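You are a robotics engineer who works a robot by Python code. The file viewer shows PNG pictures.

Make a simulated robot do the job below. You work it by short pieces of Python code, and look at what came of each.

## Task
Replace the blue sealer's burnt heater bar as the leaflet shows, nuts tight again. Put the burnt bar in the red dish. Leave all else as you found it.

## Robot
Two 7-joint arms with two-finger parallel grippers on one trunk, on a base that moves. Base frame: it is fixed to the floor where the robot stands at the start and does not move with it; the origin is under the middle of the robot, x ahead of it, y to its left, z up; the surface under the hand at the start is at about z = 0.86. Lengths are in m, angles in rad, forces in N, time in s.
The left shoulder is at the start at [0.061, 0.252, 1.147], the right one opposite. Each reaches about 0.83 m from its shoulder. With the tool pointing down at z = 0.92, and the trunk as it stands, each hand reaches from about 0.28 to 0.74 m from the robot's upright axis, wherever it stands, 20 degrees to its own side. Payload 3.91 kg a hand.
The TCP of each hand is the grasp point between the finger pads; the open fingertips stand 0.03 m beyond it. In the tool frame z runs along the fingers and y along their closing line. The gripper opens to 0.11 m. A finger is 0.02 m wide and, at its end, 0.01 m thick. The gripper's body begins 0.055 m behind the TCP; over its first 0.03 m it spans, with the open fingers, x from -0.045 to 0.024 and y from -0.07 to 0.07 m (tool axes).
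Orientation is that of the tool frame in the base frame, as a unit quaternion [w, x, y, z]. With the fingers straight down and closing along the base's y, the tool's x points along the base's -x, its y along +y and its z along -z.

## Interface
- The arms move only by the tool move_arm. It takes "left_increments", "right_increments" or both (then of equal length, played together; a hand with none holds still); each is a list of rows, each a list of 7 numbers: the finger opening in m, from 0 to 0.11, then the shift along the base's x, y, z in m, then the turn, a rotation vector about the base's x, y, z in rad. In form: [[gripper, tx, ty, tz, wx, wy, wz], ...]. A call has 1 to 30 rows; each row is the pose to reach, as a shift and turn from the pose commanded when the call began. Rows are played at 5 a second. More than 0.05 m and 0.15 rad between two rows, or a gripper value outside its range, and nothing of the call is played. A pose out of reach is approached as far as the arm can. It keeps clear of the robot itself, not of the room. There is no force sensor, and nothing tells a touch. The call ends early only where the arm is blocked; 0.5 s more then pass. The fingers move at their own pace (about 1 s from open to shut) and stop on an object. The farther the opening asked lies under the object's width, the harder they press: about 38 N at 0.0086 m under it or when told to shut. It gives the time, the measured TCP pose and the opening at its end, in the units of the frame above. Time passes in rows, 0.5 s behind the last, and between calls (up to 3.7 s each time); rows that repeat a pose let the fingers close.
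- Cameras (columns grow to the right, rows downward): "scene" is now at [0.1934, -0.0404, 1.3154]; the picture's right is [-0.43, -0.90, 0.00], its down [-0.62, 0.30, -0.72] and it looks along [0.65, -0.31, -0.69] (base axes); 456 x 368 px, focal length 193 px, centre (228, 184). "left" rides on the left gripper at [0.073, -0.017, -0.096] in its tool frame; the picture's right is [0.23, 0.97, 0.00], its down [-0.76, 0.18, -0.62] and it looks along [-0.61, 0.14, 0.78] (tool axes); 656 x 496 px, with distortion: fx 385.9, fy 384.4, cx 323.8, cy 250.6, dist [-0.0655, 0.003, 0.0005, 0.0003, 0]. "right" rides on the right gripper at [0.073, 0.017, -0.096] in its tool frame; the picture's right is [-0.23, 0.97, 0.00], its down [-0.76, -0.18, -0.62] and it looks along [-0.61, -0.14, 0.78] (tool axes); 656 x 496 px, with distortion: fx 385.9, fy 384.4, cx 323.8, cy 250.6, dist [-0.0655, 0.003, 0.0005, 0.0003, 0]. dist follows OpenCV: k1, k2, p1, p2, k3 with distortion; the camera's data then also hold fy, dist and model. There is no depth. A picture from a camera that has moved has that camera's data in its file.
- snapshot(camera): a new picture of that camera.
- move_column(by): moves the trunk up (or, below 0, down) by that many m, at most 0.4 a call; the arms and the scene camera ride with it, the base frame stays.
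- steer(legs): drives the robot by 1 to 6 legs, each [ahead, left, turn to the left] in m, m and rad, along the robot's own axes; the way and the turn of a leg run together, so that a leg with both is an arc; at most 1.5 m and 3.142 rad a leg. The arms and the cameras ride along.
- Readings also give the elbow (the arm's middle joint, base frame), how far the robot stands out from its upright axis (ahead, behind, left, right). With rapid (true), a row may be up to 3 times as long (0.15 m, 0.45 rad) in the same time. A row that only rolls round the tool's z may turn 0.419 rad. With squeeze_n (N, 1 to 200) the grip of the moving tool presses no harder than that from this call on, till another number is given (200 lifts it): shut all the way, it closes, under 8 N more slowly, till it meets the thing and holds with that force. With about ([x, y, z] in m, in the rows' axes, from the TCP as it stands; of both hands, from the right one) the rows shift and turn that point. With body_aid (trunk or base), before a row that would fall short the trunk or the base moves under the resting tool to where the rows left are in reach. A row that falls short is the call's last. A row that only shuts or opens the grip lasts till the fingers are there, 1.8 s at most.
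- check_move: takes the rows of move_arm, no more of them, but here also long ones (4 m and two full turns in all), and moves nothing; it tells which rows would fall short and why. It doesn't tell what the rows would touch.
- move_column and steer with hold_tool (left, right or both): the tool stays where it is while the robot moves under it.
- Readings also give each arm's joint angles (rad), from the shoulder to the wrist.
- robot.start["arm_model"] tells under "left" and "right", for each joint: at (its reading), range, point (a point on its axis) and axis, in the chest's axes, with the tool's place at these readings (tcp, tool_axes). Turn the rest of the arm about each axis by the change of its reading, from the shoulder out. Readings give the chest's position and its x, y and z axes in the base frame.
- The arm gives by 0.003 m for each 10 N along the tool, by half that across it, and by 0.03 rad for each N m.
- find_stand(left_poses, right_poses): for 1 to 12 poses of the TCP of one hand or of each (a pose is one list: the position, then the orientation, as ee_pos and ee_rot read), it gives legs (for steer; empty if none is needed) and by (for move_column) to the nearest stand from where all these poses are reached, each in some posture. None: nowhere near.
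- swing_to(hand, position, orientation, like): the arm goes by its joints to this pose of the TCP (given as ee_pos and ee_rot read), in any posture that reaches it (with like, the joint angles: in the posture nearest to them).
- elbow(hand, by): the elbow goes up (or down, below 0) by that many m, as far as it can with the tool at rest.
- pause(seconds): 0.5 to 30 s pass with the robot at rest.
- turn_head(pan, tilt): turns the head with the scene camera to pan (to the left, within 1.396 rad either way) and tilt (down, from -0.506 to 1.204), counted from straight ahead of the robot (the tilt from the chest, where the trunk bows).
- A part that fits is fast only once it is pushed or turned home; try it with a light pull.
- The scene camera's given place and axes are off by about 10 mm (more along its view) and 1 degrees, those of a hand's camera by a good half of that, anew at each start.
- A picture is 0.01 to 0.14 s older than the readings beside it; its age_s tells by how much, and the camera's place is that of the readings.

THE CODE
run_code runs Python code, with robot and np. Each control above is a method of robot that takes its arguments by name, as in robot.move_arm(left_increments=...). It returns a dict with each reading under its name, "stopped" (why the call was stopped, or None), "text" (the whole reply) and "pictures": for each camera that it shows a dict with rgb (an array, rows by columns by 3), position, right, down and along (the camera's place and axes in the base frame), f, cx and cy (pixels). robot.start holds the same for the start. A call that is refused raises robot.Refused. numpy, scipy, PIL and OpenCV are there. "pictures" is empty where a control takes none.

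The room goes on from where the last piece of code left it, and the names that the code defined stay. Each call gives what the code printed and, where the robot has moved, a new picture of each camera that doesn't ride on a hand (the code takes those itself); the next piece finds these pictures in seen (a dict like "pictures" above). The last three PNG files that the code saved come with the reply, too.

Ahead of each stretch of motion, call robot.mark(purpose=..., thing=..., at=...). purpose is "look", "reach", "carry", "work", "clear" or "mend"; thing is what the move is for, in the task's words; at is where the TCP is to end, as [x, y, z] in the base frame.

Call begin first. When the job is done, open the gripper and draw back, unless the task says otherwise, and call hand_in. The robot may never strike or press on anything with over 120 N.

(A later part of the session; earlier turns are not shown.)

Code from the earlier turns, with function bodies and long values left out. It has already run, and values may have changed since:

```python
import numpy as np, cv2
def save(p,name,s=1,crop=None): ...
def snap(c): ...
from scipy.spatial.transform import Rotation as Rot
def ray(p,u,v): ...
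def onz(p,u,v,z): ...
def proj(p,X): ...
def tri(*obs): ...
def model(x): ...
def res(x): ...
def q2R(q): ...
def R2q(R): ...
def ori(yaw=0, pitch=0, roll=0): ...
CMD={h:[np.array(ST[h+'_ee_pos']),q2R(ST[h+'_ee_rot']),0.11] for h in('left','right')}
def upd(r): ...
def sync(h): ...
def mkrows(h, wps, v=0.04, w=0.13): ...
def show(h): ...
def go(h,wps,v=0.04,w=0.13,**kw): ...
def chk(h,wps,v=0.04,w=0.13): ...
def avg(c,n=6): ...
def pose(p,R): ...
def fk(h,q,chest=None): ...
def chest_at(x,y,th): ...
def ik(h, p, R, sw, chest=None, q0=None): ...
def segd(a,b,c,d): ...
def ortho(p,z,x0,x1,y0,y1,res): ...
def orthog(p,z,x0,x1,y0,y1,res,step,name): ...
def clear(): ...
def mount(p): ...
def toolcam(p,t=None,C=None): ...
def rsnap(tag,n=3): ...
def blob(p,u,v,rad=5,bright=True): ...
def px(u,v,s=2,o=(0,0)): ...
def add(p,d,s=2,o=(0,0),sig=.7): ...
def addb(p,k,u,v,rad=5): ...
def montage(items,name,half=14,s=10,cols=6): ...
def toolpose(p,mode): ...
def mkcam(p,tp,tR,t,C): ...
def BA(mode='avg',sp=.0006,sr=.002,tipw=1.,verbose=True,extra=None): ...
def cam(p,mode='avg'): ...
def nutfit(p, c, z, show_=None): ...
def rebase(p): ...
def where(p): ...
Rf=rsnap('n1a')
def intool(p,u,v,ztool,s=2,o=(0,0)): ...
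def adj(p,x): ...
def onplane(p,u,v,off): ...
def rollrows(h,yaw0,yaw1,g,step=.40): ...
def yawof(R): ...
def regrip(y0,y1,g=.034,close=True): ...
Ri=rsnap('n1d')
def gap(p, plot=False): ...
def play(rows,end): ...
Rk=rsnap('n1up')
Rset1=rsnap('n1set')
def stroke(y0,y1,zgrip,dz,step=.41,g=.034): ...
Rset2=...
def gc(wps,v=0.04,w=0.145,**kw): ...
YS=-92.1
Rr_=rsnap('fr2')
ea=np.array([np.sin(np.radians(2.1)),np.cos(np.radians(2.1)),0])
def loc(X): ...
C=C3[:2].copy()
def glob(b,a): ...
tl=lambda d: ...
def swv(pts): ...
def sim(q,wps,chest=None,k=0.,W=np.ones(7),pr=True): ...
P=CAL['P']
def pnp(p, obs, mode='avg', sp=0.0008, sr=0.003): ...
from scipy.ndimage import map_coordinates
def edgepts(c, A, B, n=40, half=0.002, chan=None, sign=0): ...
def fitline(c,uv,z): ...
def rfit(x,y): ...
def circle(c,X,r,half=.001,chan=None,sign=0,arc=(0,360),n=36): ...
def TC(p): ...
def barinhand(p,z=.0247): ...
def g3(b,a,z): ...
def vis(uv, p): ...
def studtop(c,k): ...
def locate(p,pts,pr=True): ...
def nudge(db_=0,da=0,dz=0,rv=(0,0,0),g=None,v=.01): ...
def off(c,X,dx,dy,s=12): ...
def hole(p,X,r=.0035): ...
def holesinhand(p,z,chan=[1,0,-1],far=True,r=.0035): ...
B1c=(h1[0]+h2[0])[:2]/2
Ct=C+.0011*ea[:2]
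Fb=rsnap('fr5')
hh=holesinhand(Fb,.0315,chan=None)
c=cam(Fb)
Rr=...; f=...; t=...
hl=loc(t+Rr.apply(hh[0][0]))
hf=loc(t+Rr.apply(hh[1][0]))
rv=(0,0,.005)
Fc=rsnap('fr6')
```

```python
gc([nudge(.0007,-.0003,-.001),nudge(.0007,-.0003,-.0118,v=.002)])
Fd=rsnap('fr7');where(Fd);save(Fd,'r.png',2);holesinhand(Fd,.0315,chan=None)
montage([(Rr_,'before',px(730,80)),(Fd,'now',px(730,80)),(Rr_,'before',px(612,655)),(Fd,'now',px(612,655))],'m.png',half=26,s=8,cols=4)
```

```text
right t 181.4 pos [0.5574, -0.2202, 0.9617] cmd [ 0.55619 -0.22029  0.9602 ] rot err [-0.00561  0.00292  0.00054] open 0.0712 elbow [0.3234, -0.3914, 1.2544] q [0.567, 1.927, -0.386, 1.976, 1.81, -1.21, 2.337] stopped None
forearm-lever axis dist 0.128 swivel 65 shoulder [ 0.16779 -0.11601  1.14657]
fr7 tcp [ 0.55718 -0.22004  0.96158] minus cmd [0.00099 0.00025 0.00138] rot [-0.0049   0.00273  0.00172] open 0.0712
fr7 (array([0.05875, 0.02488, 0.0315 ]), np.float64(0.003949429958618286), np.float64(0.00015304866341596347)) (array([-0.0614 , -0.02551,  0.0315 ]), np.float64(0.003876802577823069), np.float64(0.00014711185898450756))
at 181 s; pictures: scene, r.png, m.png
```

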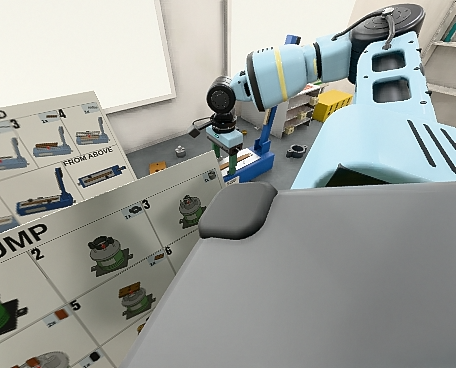

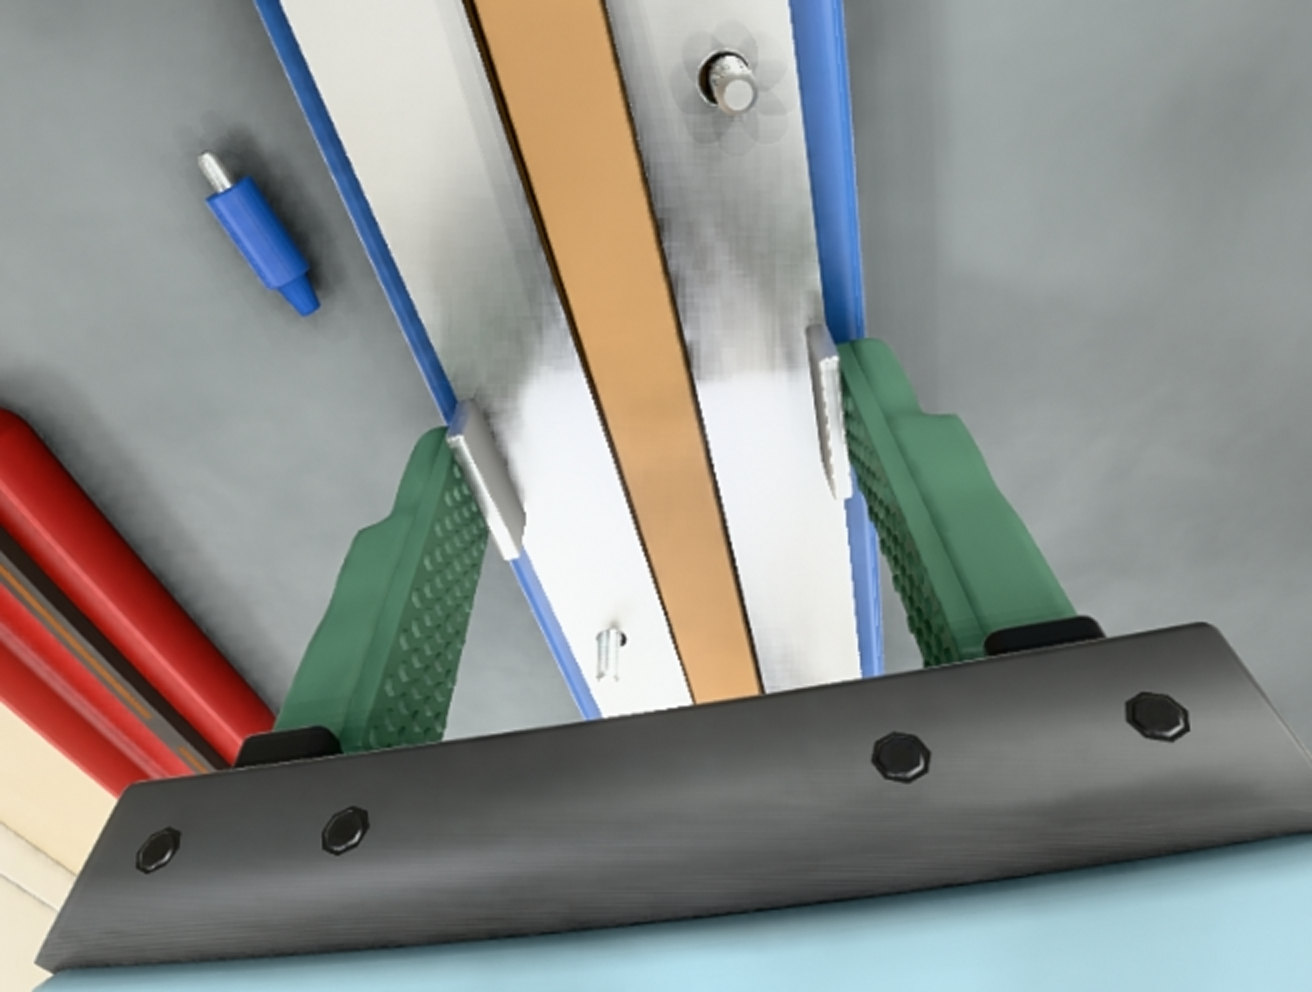

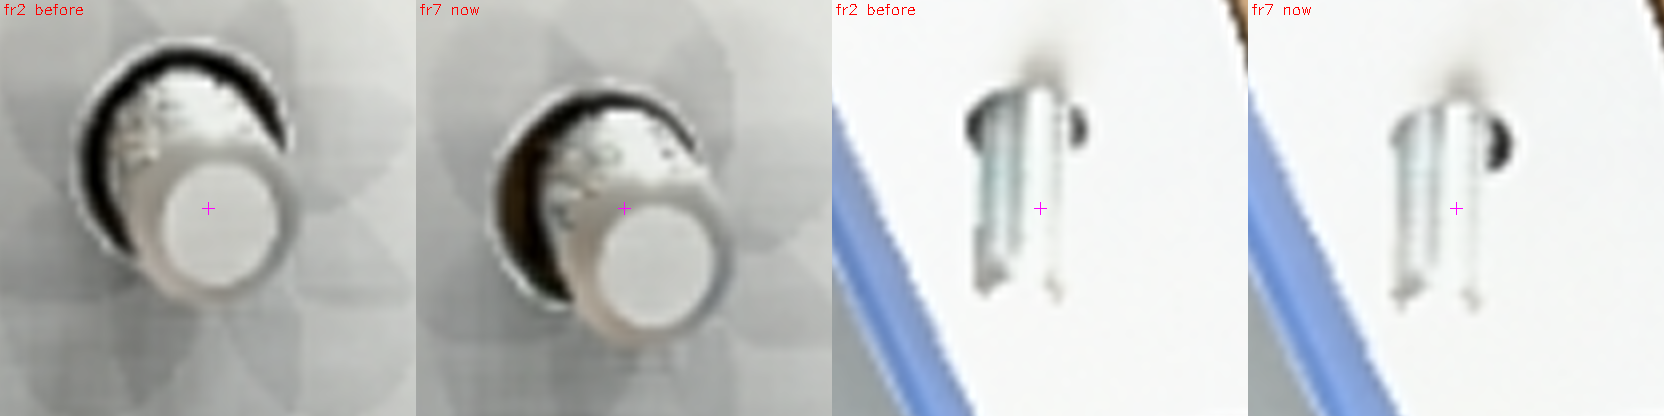

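```python
robot.mark(purpose='clear',thing='clamp frame',at=[*C,1.0])
gc([nudge(0,0,.0012),(None,None,.088),([*C,.98],None,None,.012),([*C,1.0],None,.08)])
Fe=rsnap('fr8');save(Fe,'r0.png',2)
c2=cam(Rset2);n1=onz(c2,470,240,.8743);n2=onz(c2,325.5,224.5,.8743);print(n1,n2,onz(cam(Rset1),327,228.5,.8743))
A1=n1[:2];A2=n2[:2]
robot.mark(purpose='reach',thing='first nut',at=[*A1,.894])
gc([([.45,-.30,1.0],ori(-65),.06),([.35,-.48,.97],ori(-28),.045),([*A1,.925],ori(-17),.036)])
Na=rsnap('p1a');where(Na);save(Na,'r.png',2)
nutfit(Na,A1,.8743,'n.png');
```

```text
right t 183.2 pos [0.5557, -0.222, 1.0006] cmd [ 0.55636 -0.221    1.     ] rot err [ 0.00139 -0.00144 -0.00229] open 0.0803 elbow [0.3095, -0.3937, 1.2742] q [0.642, 1.986, -0.382, 1.972, 1.892, -1.262, 2.3] stopped None
forearm-lever axis dist 0.136 swivel 65 shoulder [ 0.16826 -0.11633  1.14634]
[ 0.3213  -0.54286  0.8743 ] [ 0.31332 -0.60048  0.8743 ] [ 0.32116 -0.54294  0.8743 ]
right t 186.3 pos [0.3205, -0.5436, 0.9256] cmd [ 0.3213  -0.54286  0.925  ] rot err [ 0.00425  0.00139 -0.00434] open 0.0365 elbow [0.0734, -0.4199, 1.2509] q [1.562, 2.48, -1.726, 1.761, 1.878, -1.087, -0.058] stopped None
forearm-lever axis dist 0.263 swivel 58 shoulder [ 0.16816 -0.11643  1.14644]
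p1a tcp [ 0.3212  -0.54322  0.92545] minus cmd [-0.0001  -0.00036  0.00045] rot [ 0.00305  0.00087 -0.00425] open 0.0365
at 186 s; pictures: scene, r0.png, r.png, n.png
```

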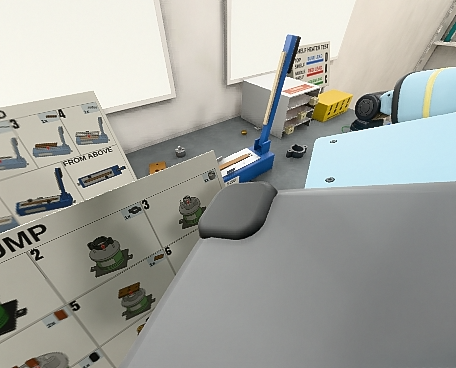

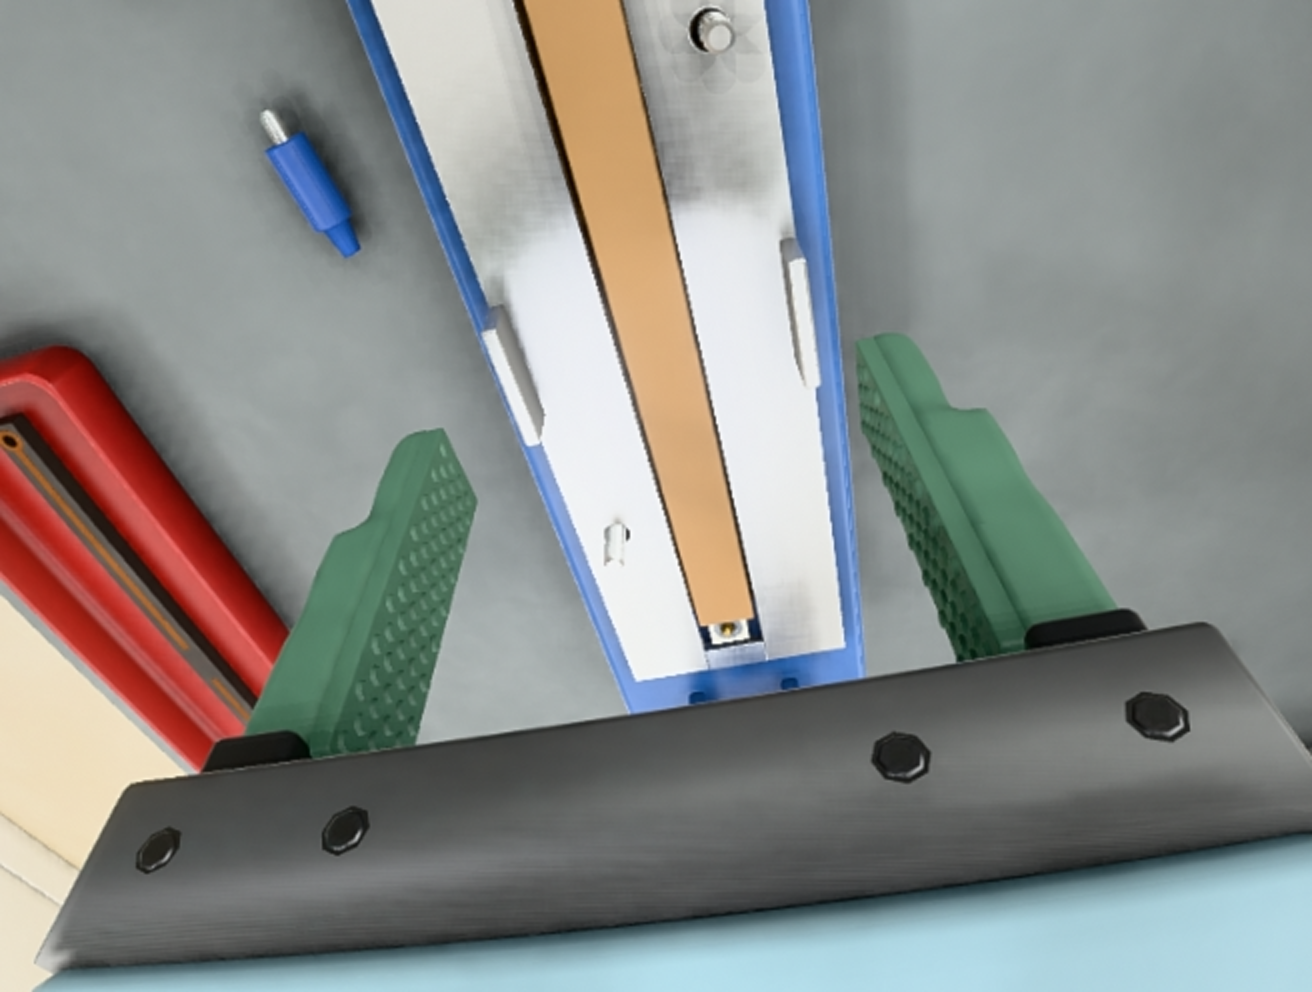

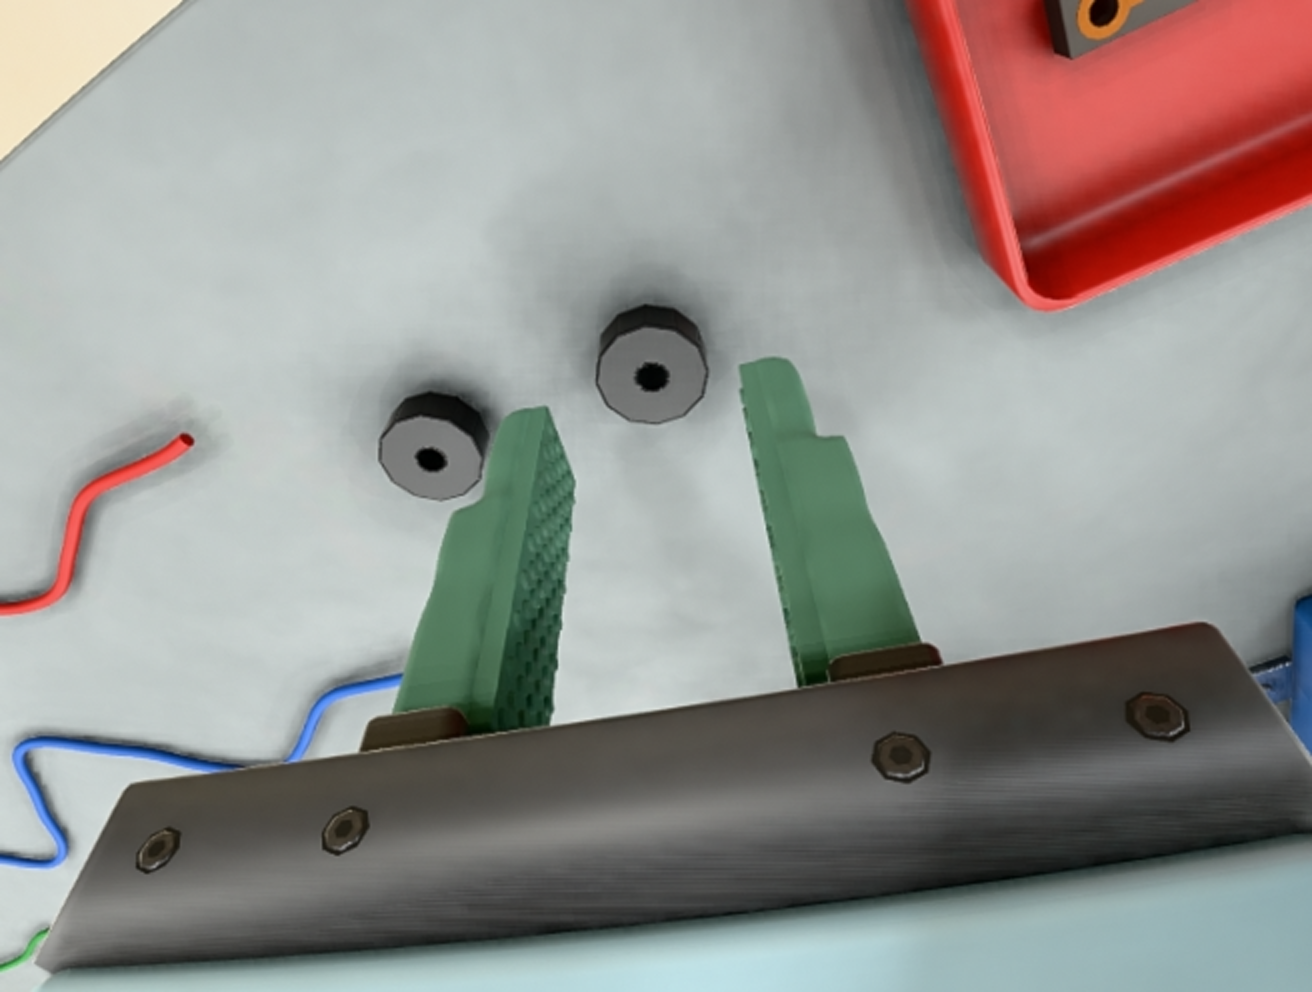

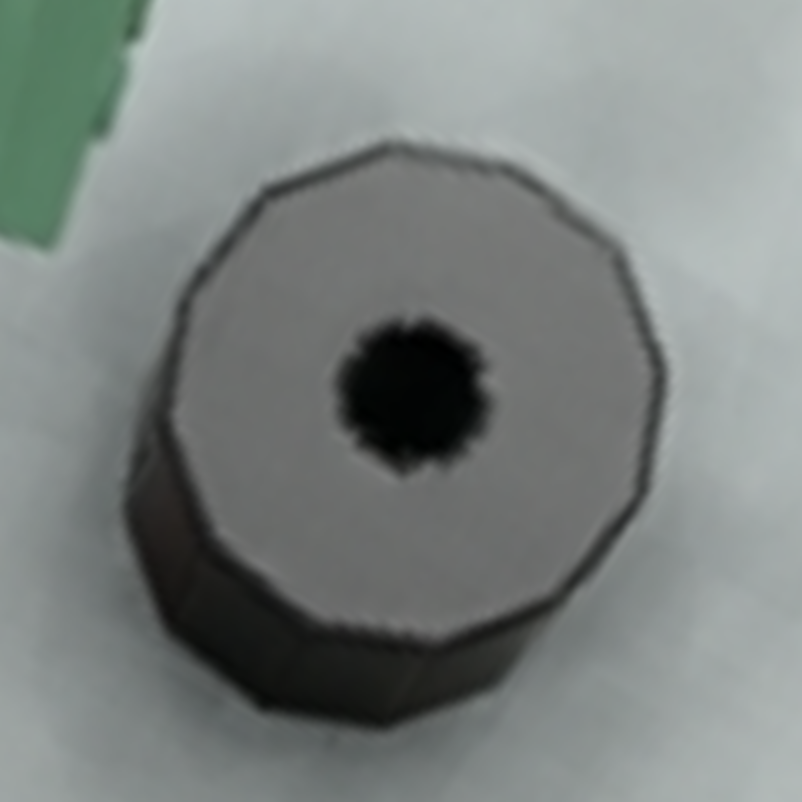

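```python
A1g=A1+[.0003,-.0004]
gc([([*A1g,.903],ori(-10.4),.034,.015),([*A1g,.894],None,.033,.005),(None,None,.032)])
Nb=rsnap('p1b');where(Nb)
def nutinhand(p,z=.0197,pr=True):
    X,r,e=circle(TC(p),intool(p,653,455,z),.0036,.0015,sign=1)
    if pr: print(p['tag'],'nut hole',X,r,e)
    return X
nutinhand(Nb)
gc([(None,None,0.)])
N1=P['s1'][:2].copy();N2=P['s2'][:2].copy()
robot.mark(purpose='carry',thing='first nut',at=[*N1,.968])
gc([([*A1g,.905],None,None,.008),([.335,-.515,.955],ori(-2),None,.03),([.43,-.34,1.0],ori(40),None),([.49,-.285,1.0],ori(66),None),([*N1,.997],ori(73),None,.025),([*N1,.987],None,None,.006)])
Nc=rsnap('p1c');where(Nc);save(Nc,'r.png',2);nutinhand(Nc);nutinhand(Rk);
```

```text
right t 187.9 pos [0.3211, -0.5432, 0.895] cmd [ 0.3216  -0.54326  0.894  ] rot err [ 0.       0.      -0.00668] open 0.0324 elbow [0.0797, -0.4262, 1.2349] q [1.607, 2.438, -1.808, 1.742, 1.836, -1.031, -0.157] stopped None
forearm-lever axis dist 0.266 swivel 57 shoulder [ 0.16796 -0.11613  1.14652]
p1b tcp [ 0.32082 -0.54332  0.89404] minus cmd [-0.00078 -0.00006  0.00004] rot [ 0.00125  0.00035 -0.0059 ] open 0.0324
p1b nut hole [-0.00013 -0.00036  0.0197 ] 0.0037164562005667636 0.00013298389513170155
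right t 188.5 pos [0.3212, -0.5433, 0.8947] cmd [ 0.3216  -0.54326  0.894  ] rot err [0.00217 0.00181 0.00327] open 0.0232 elbow [0.0807, -0.4259, 1.2351] q [1.607, 2.438, -1.808, 1.742, 1.836, -1.033, -0.166] stopped None
forearm-lever axis dist 0.266 swivel 57 shoulder [ 0.16806 -0.11623  1.14649]
right t 192.6 pos [0.5303, -0.2796, 0.9877] cmd [ 0.52928 -0.27992  0.987  ] rot err [-0.00084 -0.00559 -0.00268] open 0.0232 elbow [0.2602, -0.43, 1.2128] q [1.346, 1.908, -0.977, 1.993, 1.737, -1.433, -0.667] stopped None
forearm-lever axis dist 0.107 swivel 78 shoulder [ 0.16845 -0.11634  1.14594]
p1c tcp [ 0.52966 -0.279    0.9863 ] minus cmd [ 0.00038  0.00091 -0.0007 ] rot [-0.0007  -0.00472 -0.00067] open 0.0232
p1c nut hole [-0.00028 -0.00032  0.0197 ] 0.003712719370318548 7.533183319423289e-05
n1up nut hole [-0.00065 -0.00032  0.0197 ] 0.0036988724653655306 8.986866965577604e-05
at 193 s; pictures: scene, r.png
```

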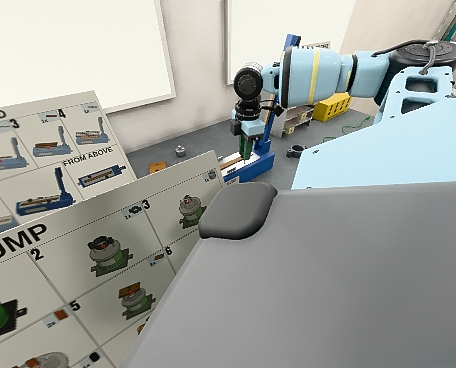

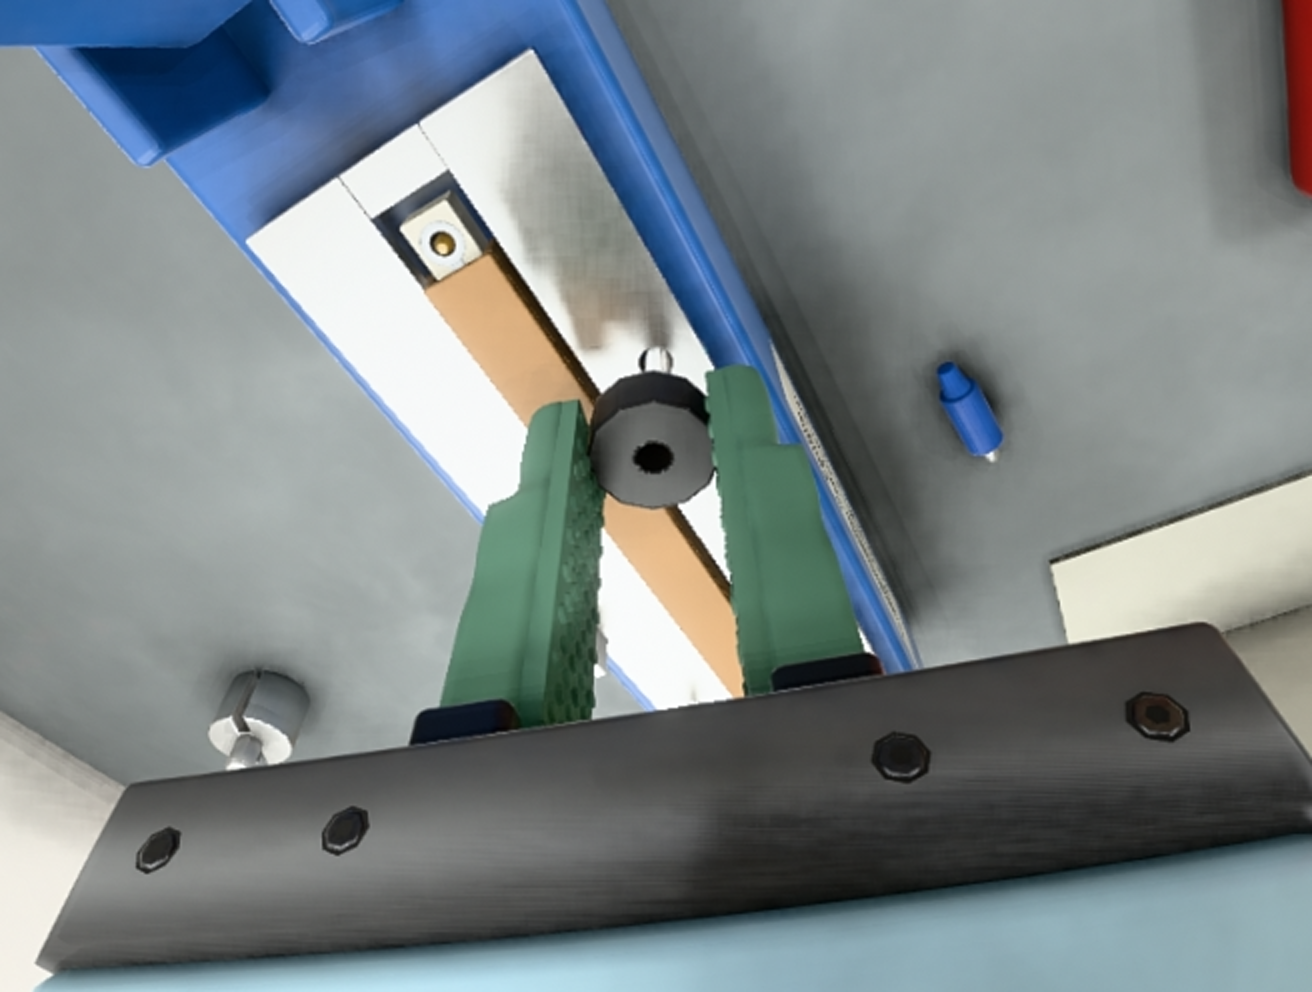

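```python
P['s1b']=np.r_[P['s1'][:2],.9307]
obs=[(P['pinRt'],np.array(px(442,245)),.6),(P['plug'],np.array(px(946,366)),1.),(P['foot'],np.array(px(1051,562)),1.),(P['s1b'],np.array(px(657,361)),.6)]
t,Rr,f=pnp(Nc,obs);print(t,f)
print('nut bottom minus stud',(t+Rr.apply([-.0003,-.0003,.034]))-P['s1'])
montage([(Nc,'',o[1]) for o in obs],'m.png',half=16,s=12,cols=4)
```

```text
[ 0.53018 -0.28014  0.98688] [-0.26684 -1.08002  0.03244  0.43256  0.29956  0.58919 -0.26531  0.72961
  0.65122 -1.41928  0.7194   0.58558  0.13164 -0.71828]
nut bottom minus stud [0.00143 0.00001 0.00858]
at 193 s; pictures: m.png
```

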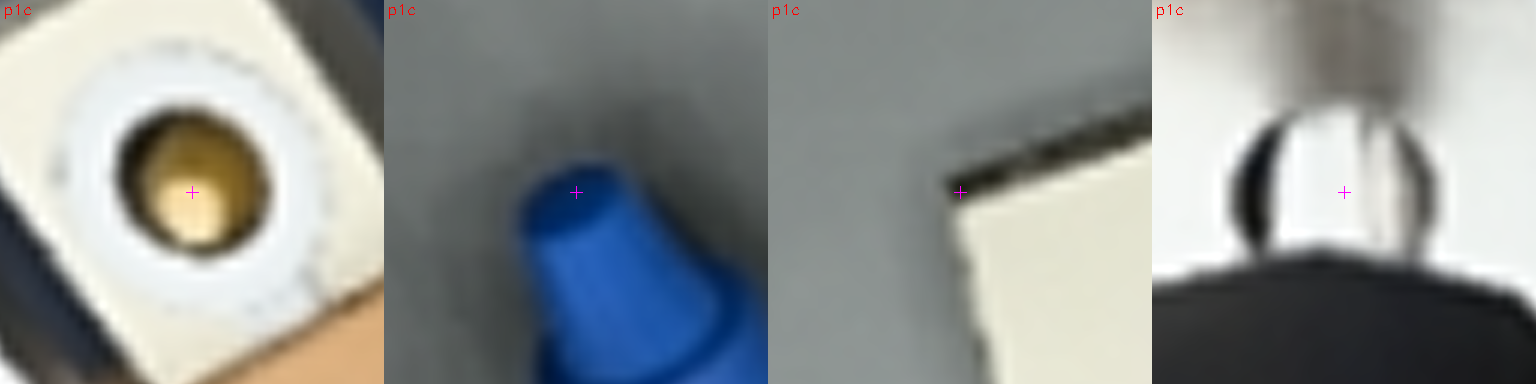

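```python
robot.mark(purpose='work',thing='first nut',at=[*N1,.9665])
N1c=N1+[-.0008,0]
gc([([*N1c,.981],None,None,.003),([*N1c,.9665],None,None,.0025)])
Nd=rsnap('p1d');where(Nd);nutinhand(Nd);save(Nd,'r.png',2);print(gap(Nd))
```

```text
right t 194.7 pos [0.5286, -0.2802, 0.9694] cmd [ 0.52848 -0.27992  0.9665 ] rot err [ 0.00077 -0.0044  -0.00268] open 0.0233 elbow [0.2647, -0.4305, 1.2099] q [1.326, 1.904, -1.018, 2.004, 1.714, -1.375, -0.658] stopped None
forearm-lever axis dist 0.106 swivel 76 shoulder [ 0.16828 -0.11621  1.14612]
p1d tcp [ 0.52936 -0.27965  0.96922] minus cmd [0.00088 0.00027 0.00272] rot [ 0.00007 -0.00461 -0.003  ] open 0.0233
p1d nut hole [-0.0005  -0.00037  0.0197 ] 0.003710519575849636 8.210156741727636e-05
(np.float64(223.16), np.float64(235.49), np.float64(12.34), 107)
at 195 s; pictures: scene, r.png
```

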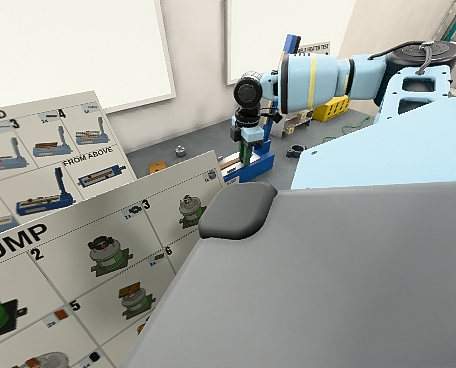

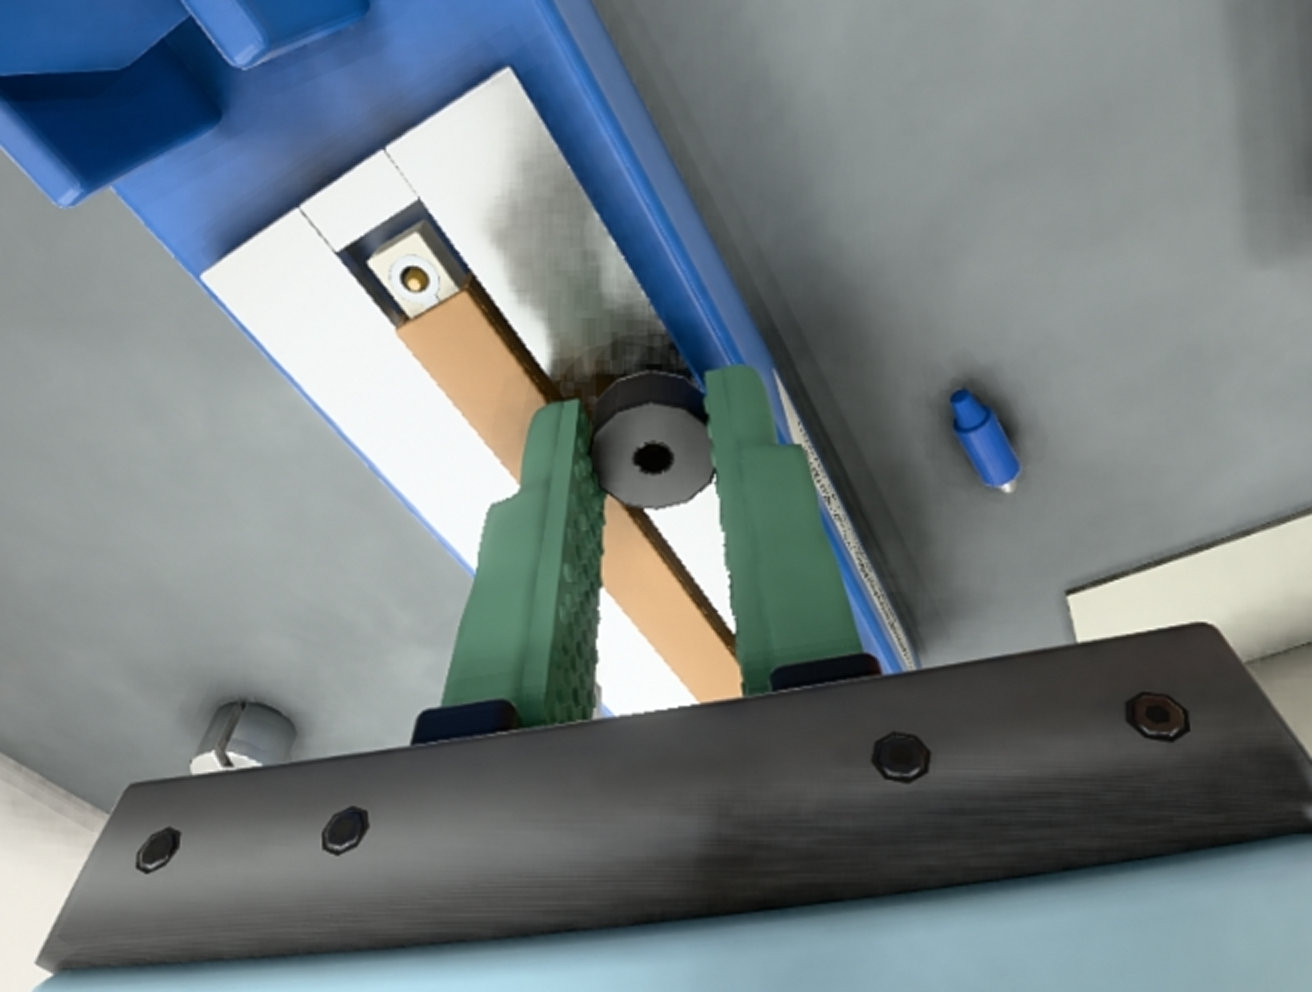

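```python
rows=rollrows('right',73,-107,0.,.3)
play(rows,[CMD['right'][0],Rot.from_euler('z',-180,degrees=True)*CMD['right'][1],0.]);clear()
t1=.5;p=rsnap('t1_%.1f'%t1);where(p);print(gap(p));pics=[p]
CMD['right'][0]=CMD['right'][0].copy()
def tstroke(y0,y1,zgrip,dzpress=0,step=.41,g=.034,xy=None):
    # from y1 (gripping): let go, roll back to y0, grip at zgrip, press, roll to y1
    p0,Ra_,_=CMD['right'];z=float(zgrip-p0[2]);dx,dy=(0.,0.) if xy is None else map(float,np.array(xy)-p0[:2])
    rows=[[g,dx,dy,z,0,0,0]]+[[g,dx,dy,z,0,0,r[6]] for r in rollrows('right',y1,y0,g,.41)]
    a=rows[-1][6];rows.append([0.,dx,dy,z,0,0,a])
    if dzpress: z+=dzpress;rows.append([0.,dx,dy,z,0,0,a])
    rows+=[[0.,dx,dy,z,0,0,a+r[6]] for r in rollrows('right',y0,y1,0,step)]
    return play(rows,[p0+[dx,dy,z],Ra_,0.])
for k in range(2):
    r=tstroke(73,-107,.9685,-.0015,xy=N1+[-.0004,0]);t1+=.5;clear()
    p=rsnap('t1_%.1f'%t1);where(p);print(t1,gap(p));pics.append(p)
    if r['stopped']: break
montage([(p,'',px(652,440)) for p in pics],'m.png',half=45,s=6,cols=3)
```

```text
right t 197.4 pos [0.5303, -0.279, 0.969] cmd [ 0.52848 -0.27992  0.9665 ] rot err [-0.00238  0.00322  0.00291] open 0.023 elbow [0.2672, -0.4263, 1.2216] q [1.241, 1.911, -0.967, 1.997, 1.73, -1.346, 2.475] stopped None
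forearm-lever axis dist 0.107 swivel 74 shoulder [ 0.16689 -0.11662  1.14835]
t1_0.5 tcp [ 0.53044 -0.27973  0.96811] minus cmd [0.00196 0.00019 0.00161] rot [-0.00182  0.0007   0.00329] open 0.023
(np.float64(225.61), np.float64(236.26), np.float64(10.66), 131)
right t 202.3 pos [0.5301, -0.2799, 0.9682] cmd [ 0.52888 -0.27992  0.967  ] rot err [-0.00119  0.00161 -0.00429] open 0.0229 elbow [0.2672, -0.4267, 1.2255] q [1.218, 1.918, -0.951, 1.998, 1.737, -1.335, 2.48] stopped None
forearm-lever axis dist 0.107 swivel 74 shoulder [ 0.16748 -0.11623  1.14856]
t1_1.0 tcp [ 0.5295  -0.28052  0.968  ] minus cmd [ 0.00063 -0.0006   0.001  ] rot [-0.00134  0.00074 -0.00345] open 0.0229
1.0 (np.float64(226.36), np.float64(236.16), np.float64(9.8), 137)
right t 207.2 pos [0.5302, -0.2798, 0.9685] cmd [ 0.52888 -0.27992  0.967  ] rot err [ 0.00203  0.00399 -0.00429] open 0.0229 elbow [0.2672, -0.4267, 1.2255] q [1.216, 1.92, -0.946, 1.995, 1.745, -1.34, 2.478] stopped None
forearm-lever axis dist 0.106 swivel 73 shoulder [ 0.16829 -0.11563  1.14714]
t1_1.5 tcp [ 0.52935 -0.27977  0.96858] minus cmd [0.00048 0.00015 0.00158] rot [ 0.00159  0.00369 -0.00545] open 0.0229
1.5 (np.float64(226.26), np.float64(235.52), np.float64(9.26), 179)
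at 207 s; pictures: scene, m.png
```

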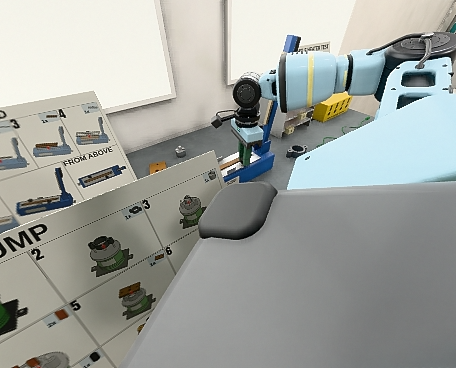

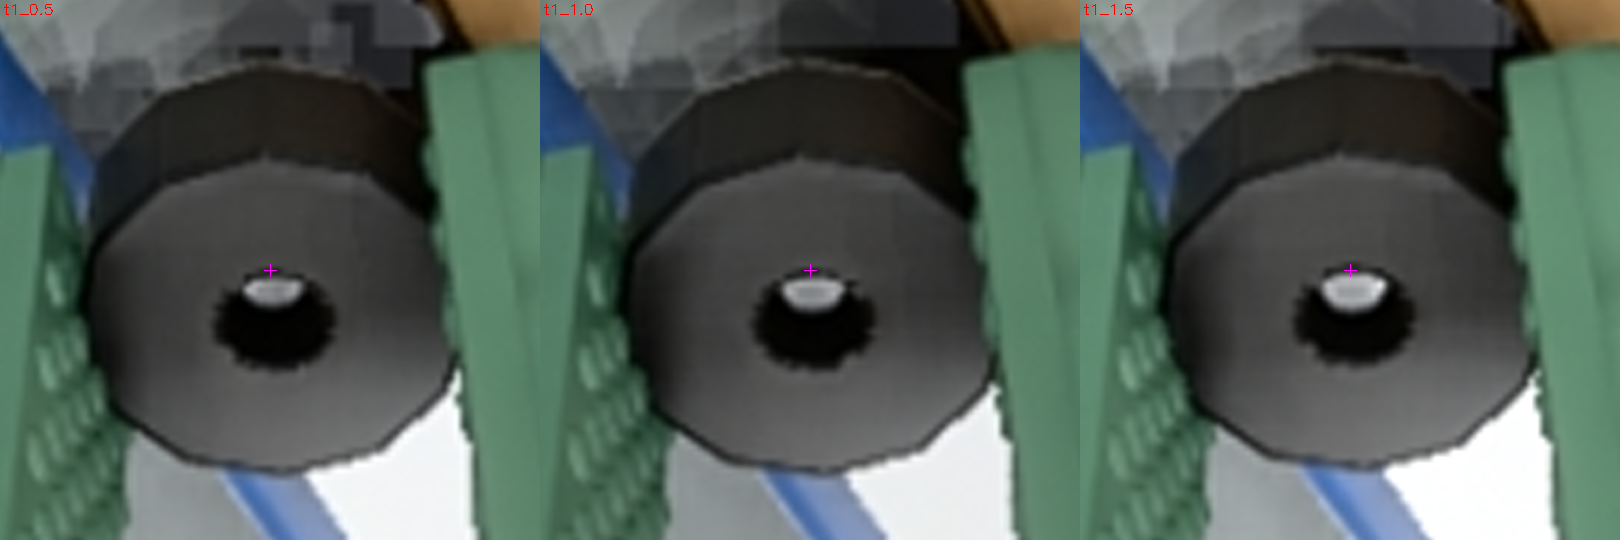

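```python
pics=[]
for k in range(4):
    r=tstroke(73,-107,.967,0,xy=N1+[-.0004,0],step=.41 if k<3 else .3);t1+=.5;clear()
    p=rsnap('t1_%.1f'%t1);where(p);print(t1,gap(p));pics.append(p)
    if r['stopped'] or gap(p)[2]<6.3: break
montage([(p,'',px(652,440)) for p in pics],'m.png',half=45,s=5,cols=4)
```

```text
right t 212.7 pos [0.5294, -0.2802, 0.9668] cmd [ 0.52888 -0.27992  0.967  ] rot err [0.00363 0.00518 0.00011] open 0.0229 elbow [0.2677, -0.4286, 1.2237] q [1.236, 1.916, -0.967, 1.997, 1.738, -1.34, 2.47] stopped None
forearm-lever axis dist 0.105 swivel 74 shoulder [ 0.16871 -0.1159   1.14722]
t1_2.0 tcp [ 0.52931 -0.28044  0.96651] minus cmd [ 0.00043 -0.00052 -0.00049] rot [0.00381 0.00495 0.0009 ] open 0.0229
2.0 (np.float64(227.99), np.float64(237.09), np.float64(9.1), 157)
right t 217.6 pos [0.5303, -0.2795, 0.9666] cmd [ 0.52888 -0.27992  0.967  ] rot err [ 0.00084  0.00559 -0.00709] open 0.0229 elbow [0.2676, -0.4274, 1.2215] q [1.229, 1.916, -0.953, 1.995, 1.744, -1.344, 2.478] stopped None
forearm-lever axis dist 0.105 swivel 74 shoulder [ 0.16887 -0.11662  1.14581]
t1_2.5 tcp [ 0.52956 -0.279    0.96675] minus cmd [ 0.00069  0.00092 -0.00025] rot [ 0.00184  0.00519 -0.00645] open 0.0229
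2.5 (np.float64(229.73), np.float64(238.16), np.float64(8.43), 209)
right t 222.5 pos [0.5301, -0.2798, 0.9668] cmd [ 0.52888 -0.27992  0.967  ] rot err [ 0.00322  0.00238 -0.00429] open 0.0229 elbow [0.2664, -0.4247, 1.2231] q [1.244, 1.913, -0.97, 1.998, 1.733, -1.344, 2.48] stopped None
forearm-lever axis dist 0.107 swivel 74 shoulder [ 0.1675  -0.1152   1.14882]
t1_3.0 tcp [ 0.53057 -0.27991  0.96693] minus cmd [ 0.00169  0.00001 -0.00007] rot [ 0.00263  0.00232 -0.00453] open 0.0229
3.0 (np.float64(229.35), np.float64(236.19), np.float64(6.84), 249)
right t 228.0 pos [0.5303, -0.2796, 0.9668] cmd [ 0.52888 -0.27992  0.967  ] rot err [ 0.00524  0.00637 -0.00709] open 0.0229 elbow [0.265, -0.4265, 1.2255] q [1.239, 1.909, -0.965, 1.993, 1.738, -1.346, 2.477] stopped None
forearm-lever axis dist 0.105 swivel 74 shoulder [ 0.16748 -0.11723  1.1468 ]
t1_3.5 tcp [ 0.53004 -0.2791   0.96687] minus cmd [ 0.00116  0.00082 -0.00013] rot [ 0.00477  0.00618 -0.00595] open 0.0229
3.5 (np.float64(229.71), np.float64(236.16), np.float64(6.45), 241)
at 228 s; pictures: scene, m.png
```

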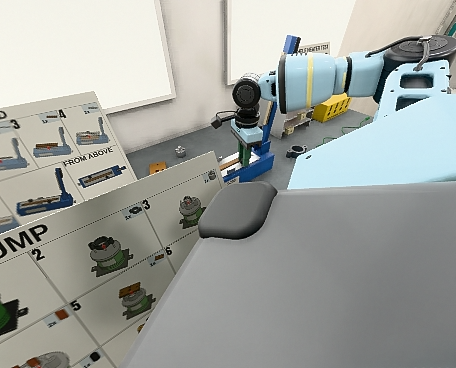

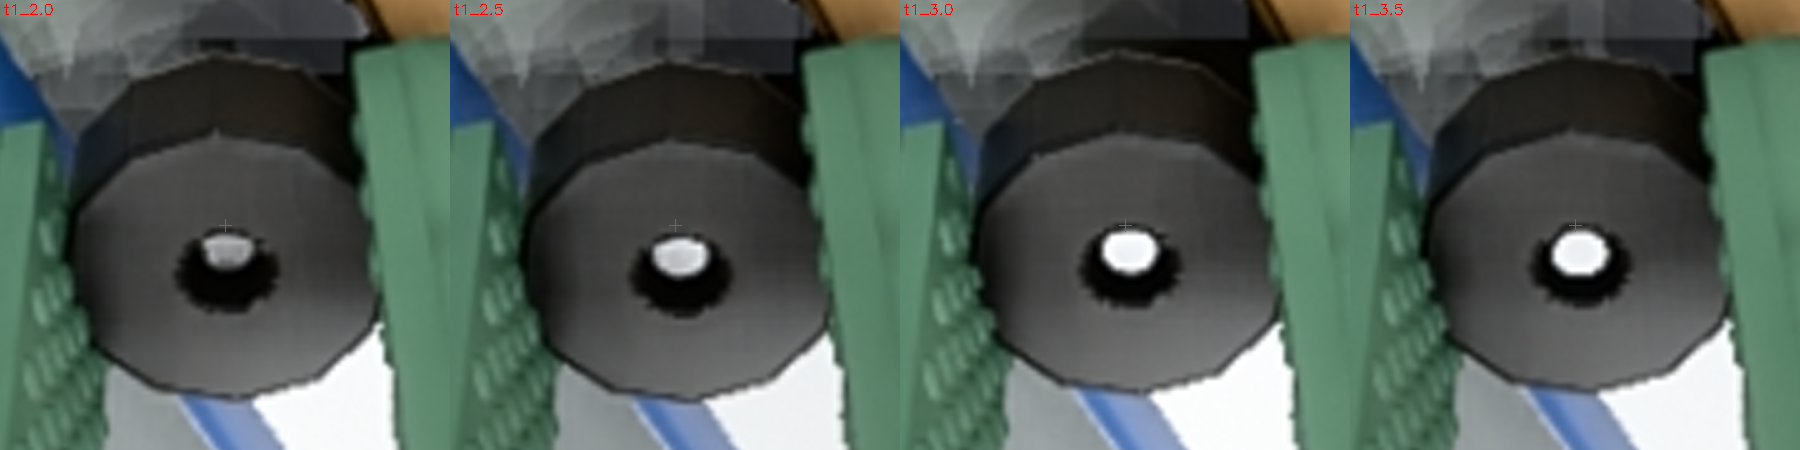

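```python
def phase(p,z=.0215):
    # angle (deg, mod 30) of the nut's corners in the hand, from the dark outline of its top face
    tc=TC(p);g=p['rgb'].astype(float).mean(2)
    X,r,e=circle(tc,intool(p,653,450,z),.0036,.0015,sign=1);best=[]
    A=np.radians(np.r_[np.arange(-50,75,2.),np.arange(140,240,2.)])
    def prof(ph,R,dx,dy,d):
        rr=R*np.cos(np.radians(15))/np.cos(((A-np.radians(ph))%np.radians(30))-np.radians(15))+d
        Pw=np.c_[X[0]+dx+rr*np.cos(A),X[1]+dy+rr*np.sin(A),np.full(len(A),z)]-tc['position']
        x=Pw@tc['right']/(Pw@tc['along']);y=Pw@tc['down']/(Pw@tc['along']);f=1+p['dist'][0]*(x*x+y*y)
        return map_coordinates(g,[p['cy']+p['fy']*y*f,p['cx']+p['f']*x*f],order=1)
    for ph in np.arange(0,30,1.):
        s=max(np.mean(np.clip(prof(ph,R,dx,dy,-.0005)-prof(ph,R,dx,dy,0),-30,30)+np.clip(prof(ph,R,dx,dy,.0005)-prof(ph,R,dx,dy,0),-30,30)) for R in np.arange(.0121,.0130,.0002) for dx in(-.0003,-.00015,0,.00015,.0003) for dy in(-.0002,0,.0002))
        best.append(s)
    return int(np.argmax(best)),round(max(best)-min(best),1)
for p in (Rf,Ri,pics[-2],pics[-1]): print(p['tag'],phase(p))
def roll(deg,step=.15):
    rows=rollrows('right',0,deg,0.,step)
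    return play(rows,[CMD['right'][0],Rot.from_euler('z',deg,degrees=True)*CMD['right'][1],0.])
regrip(-107,73)
roll(-100,.2);yw=-27
pics=[];p=rsnap('t1 %d'%yw);where(p);print(gap(p),phase(p));pics.append(p)
montage([(p,'',px(652,440)) for p in pics],'m.png',half=45,s=5,cols=4)
```

```text
n1a (2, np.float64(13.2))
n1d (14, np.float64(9.4))
t1_3.0 (9, np.float64(14.3))
t1_3.5 (9, np.float64(13.3))
right t 231.4 pos [0.5293, -0.2797, 0.9687] cmd [ 0.52888 -0.27992  0.967  ] rot err [ 0.00238 -0.00321  0.00011] open 0.0229 elbow [0.2612, -0.4304, 1.2109] q [1.356, 1.895, -1.038, 2.002, 1.707, -1.389, -0.66] stopped None
right t 233.7 pos [0.5293, -0.2797, 0.9684] cmd [ 0.52888 -0.27992  0.967  ] rot err [ 0.00101 -0.00436 -0.0032 ] open 0.0229 elbow [0.2644, -0.428, 1.214] q [1.3, 1.911, -1.0, 2.002, 1.723, -1.363, 1.084] stopped None
t1 -27 tcp [ 0.52941 -0.27958  0.96843] minus cmd [0.00053 0.00034 0.00143] rot [ 0.00135 -0.00347 -0.00298] open 0.0229
(np.float64(226.49), np.float64(232.8), np.float64(6.31), 242) (7, np.float64(5.4))
at 234 s; pictures: scene, m.png
```

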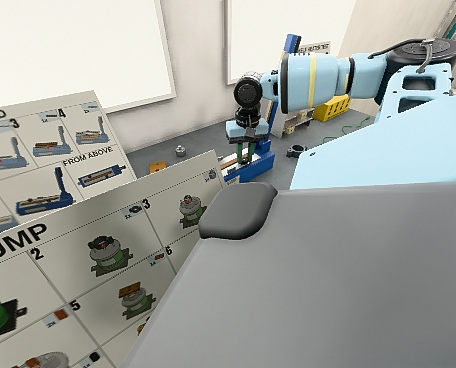

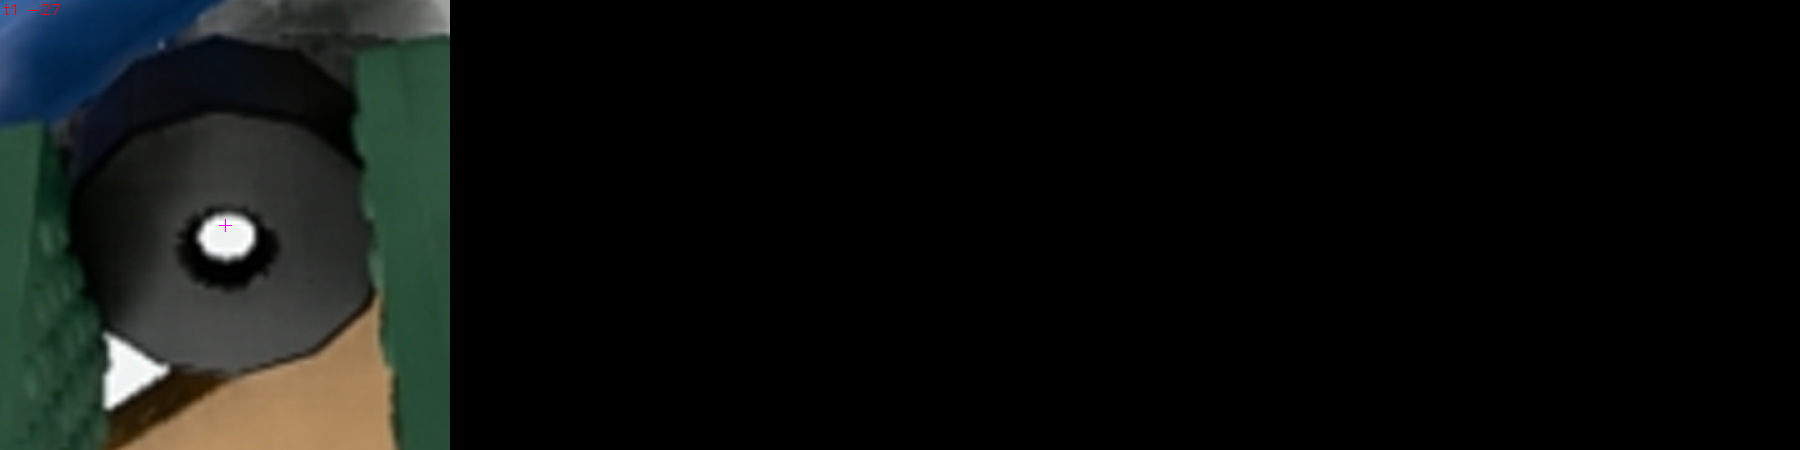

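```python
pics=[];ph0=8
for k in range(2):
    r=roll(-40,.12);yw-=40;p=rsnap('t1 %d'%yw);where(p);ph=phase(p);print(gap(p),ph);pics.append(p)
    ez=(p['tR']*p['cR'].inv()).as_rotvec()[2]
    if r['stopped'] or ez>.012 or abs((ph[0]-ph0+15)%30-15)>4 or abs(p['open']-.0229)>.0003: break
montage([(p,'',px(652,440)) for p in pics],'m.png',half=45,s=6,cols=3)
```

```text
right t 235.2 pos [0.5294, -0.2797, 0.9683] cmd [ 0.52888 -0.27992  0.967  ] rot err [ 0.00277  0.00056 -0.00275] open 0.0229 elbow [0.2659, -0.4273, 1.2215] q [1.246, 1.92, -0.965, 1.998, 1.738, -1.346, 1.775] stopped None
t1 -67 tcp [ 0.52946 -0.27966  0.96801] minus cmd [0.00058 0.00026 0.00101] rot [ 0.00198 -0.00032 -0.00072] open 0.0229
(np.float64(226.64), np.float64(232.29), np.float64(5.65), 237) (9, np.float64(9.8))
right t 236.9 pos [0.5295, -0.2797, 0.9682] cmd [ 0.52888 -0.27992  0.967  ] rot err [ 0.00441  0.00077 -0.00429] open 0.0229 elbow [0.2676, -0.4269, 1.2221] q [1.237, 1.913, -0.969, 1.995, 1.737, -1.34, 2.475] stopped None
t1 -107 tcp [ 0.52926 -0.28014  0.96828] minus cmd [ 0.00038 -0.00022  0.00128] rot [ 0.00434  0.00227 -0.00358] open 0.0229
(np.float64(226.86), np.float64(232.35), np.float64(5.48), 243) (9, np.float64(9.8))
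at 237 s; pictures: scene, m.png
```

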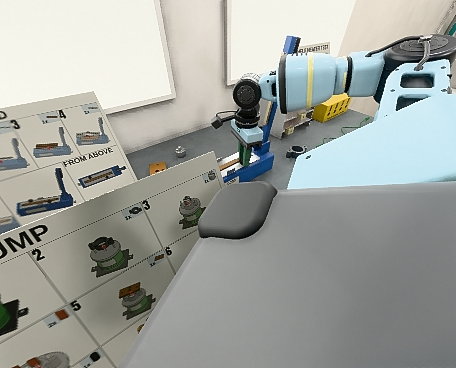

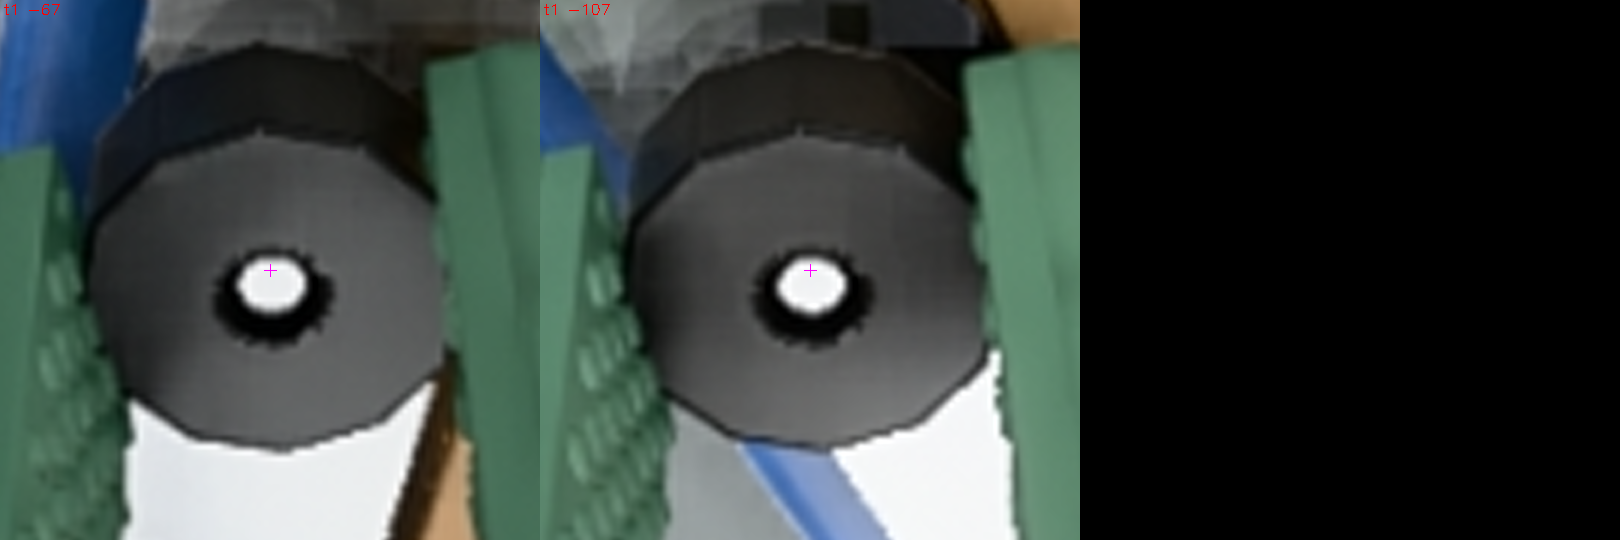

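```python
r=roll(-22,.1);yw-=22;p=rsnap('t1 %d'%yw);where(p);print(gap(p),phase(p))
montage([(p,'',px(652,440))],'m.png',half=45,s=6,cols=3)
```

```text
right t 238.0 pos [0.5302, -0.279, 0.968] cmd [ 0.52888 -0.27992  0.967  ] rot err [ 0.00714 -0.00103  0.00139] open 0.0229 elbow [0.2685, -0.4265, 1.2295] q [1.21, 1.923, -0.953, 1.995, 1.745, -1.321, 2.847] stopped None
t1 -129 tcp [ 0.52975 -0.27998  0.96786] minus cmd [ 0.00087 -0.00007  0.00086] rot [ 0.00698 -0.00109  0.00223] open 0.0229
(np.float64(226.78), np.float64(232.84), np.float64(6.06), 190) (9, np.float64(8.8))
at 238 s; pictures: scene, m.png
```

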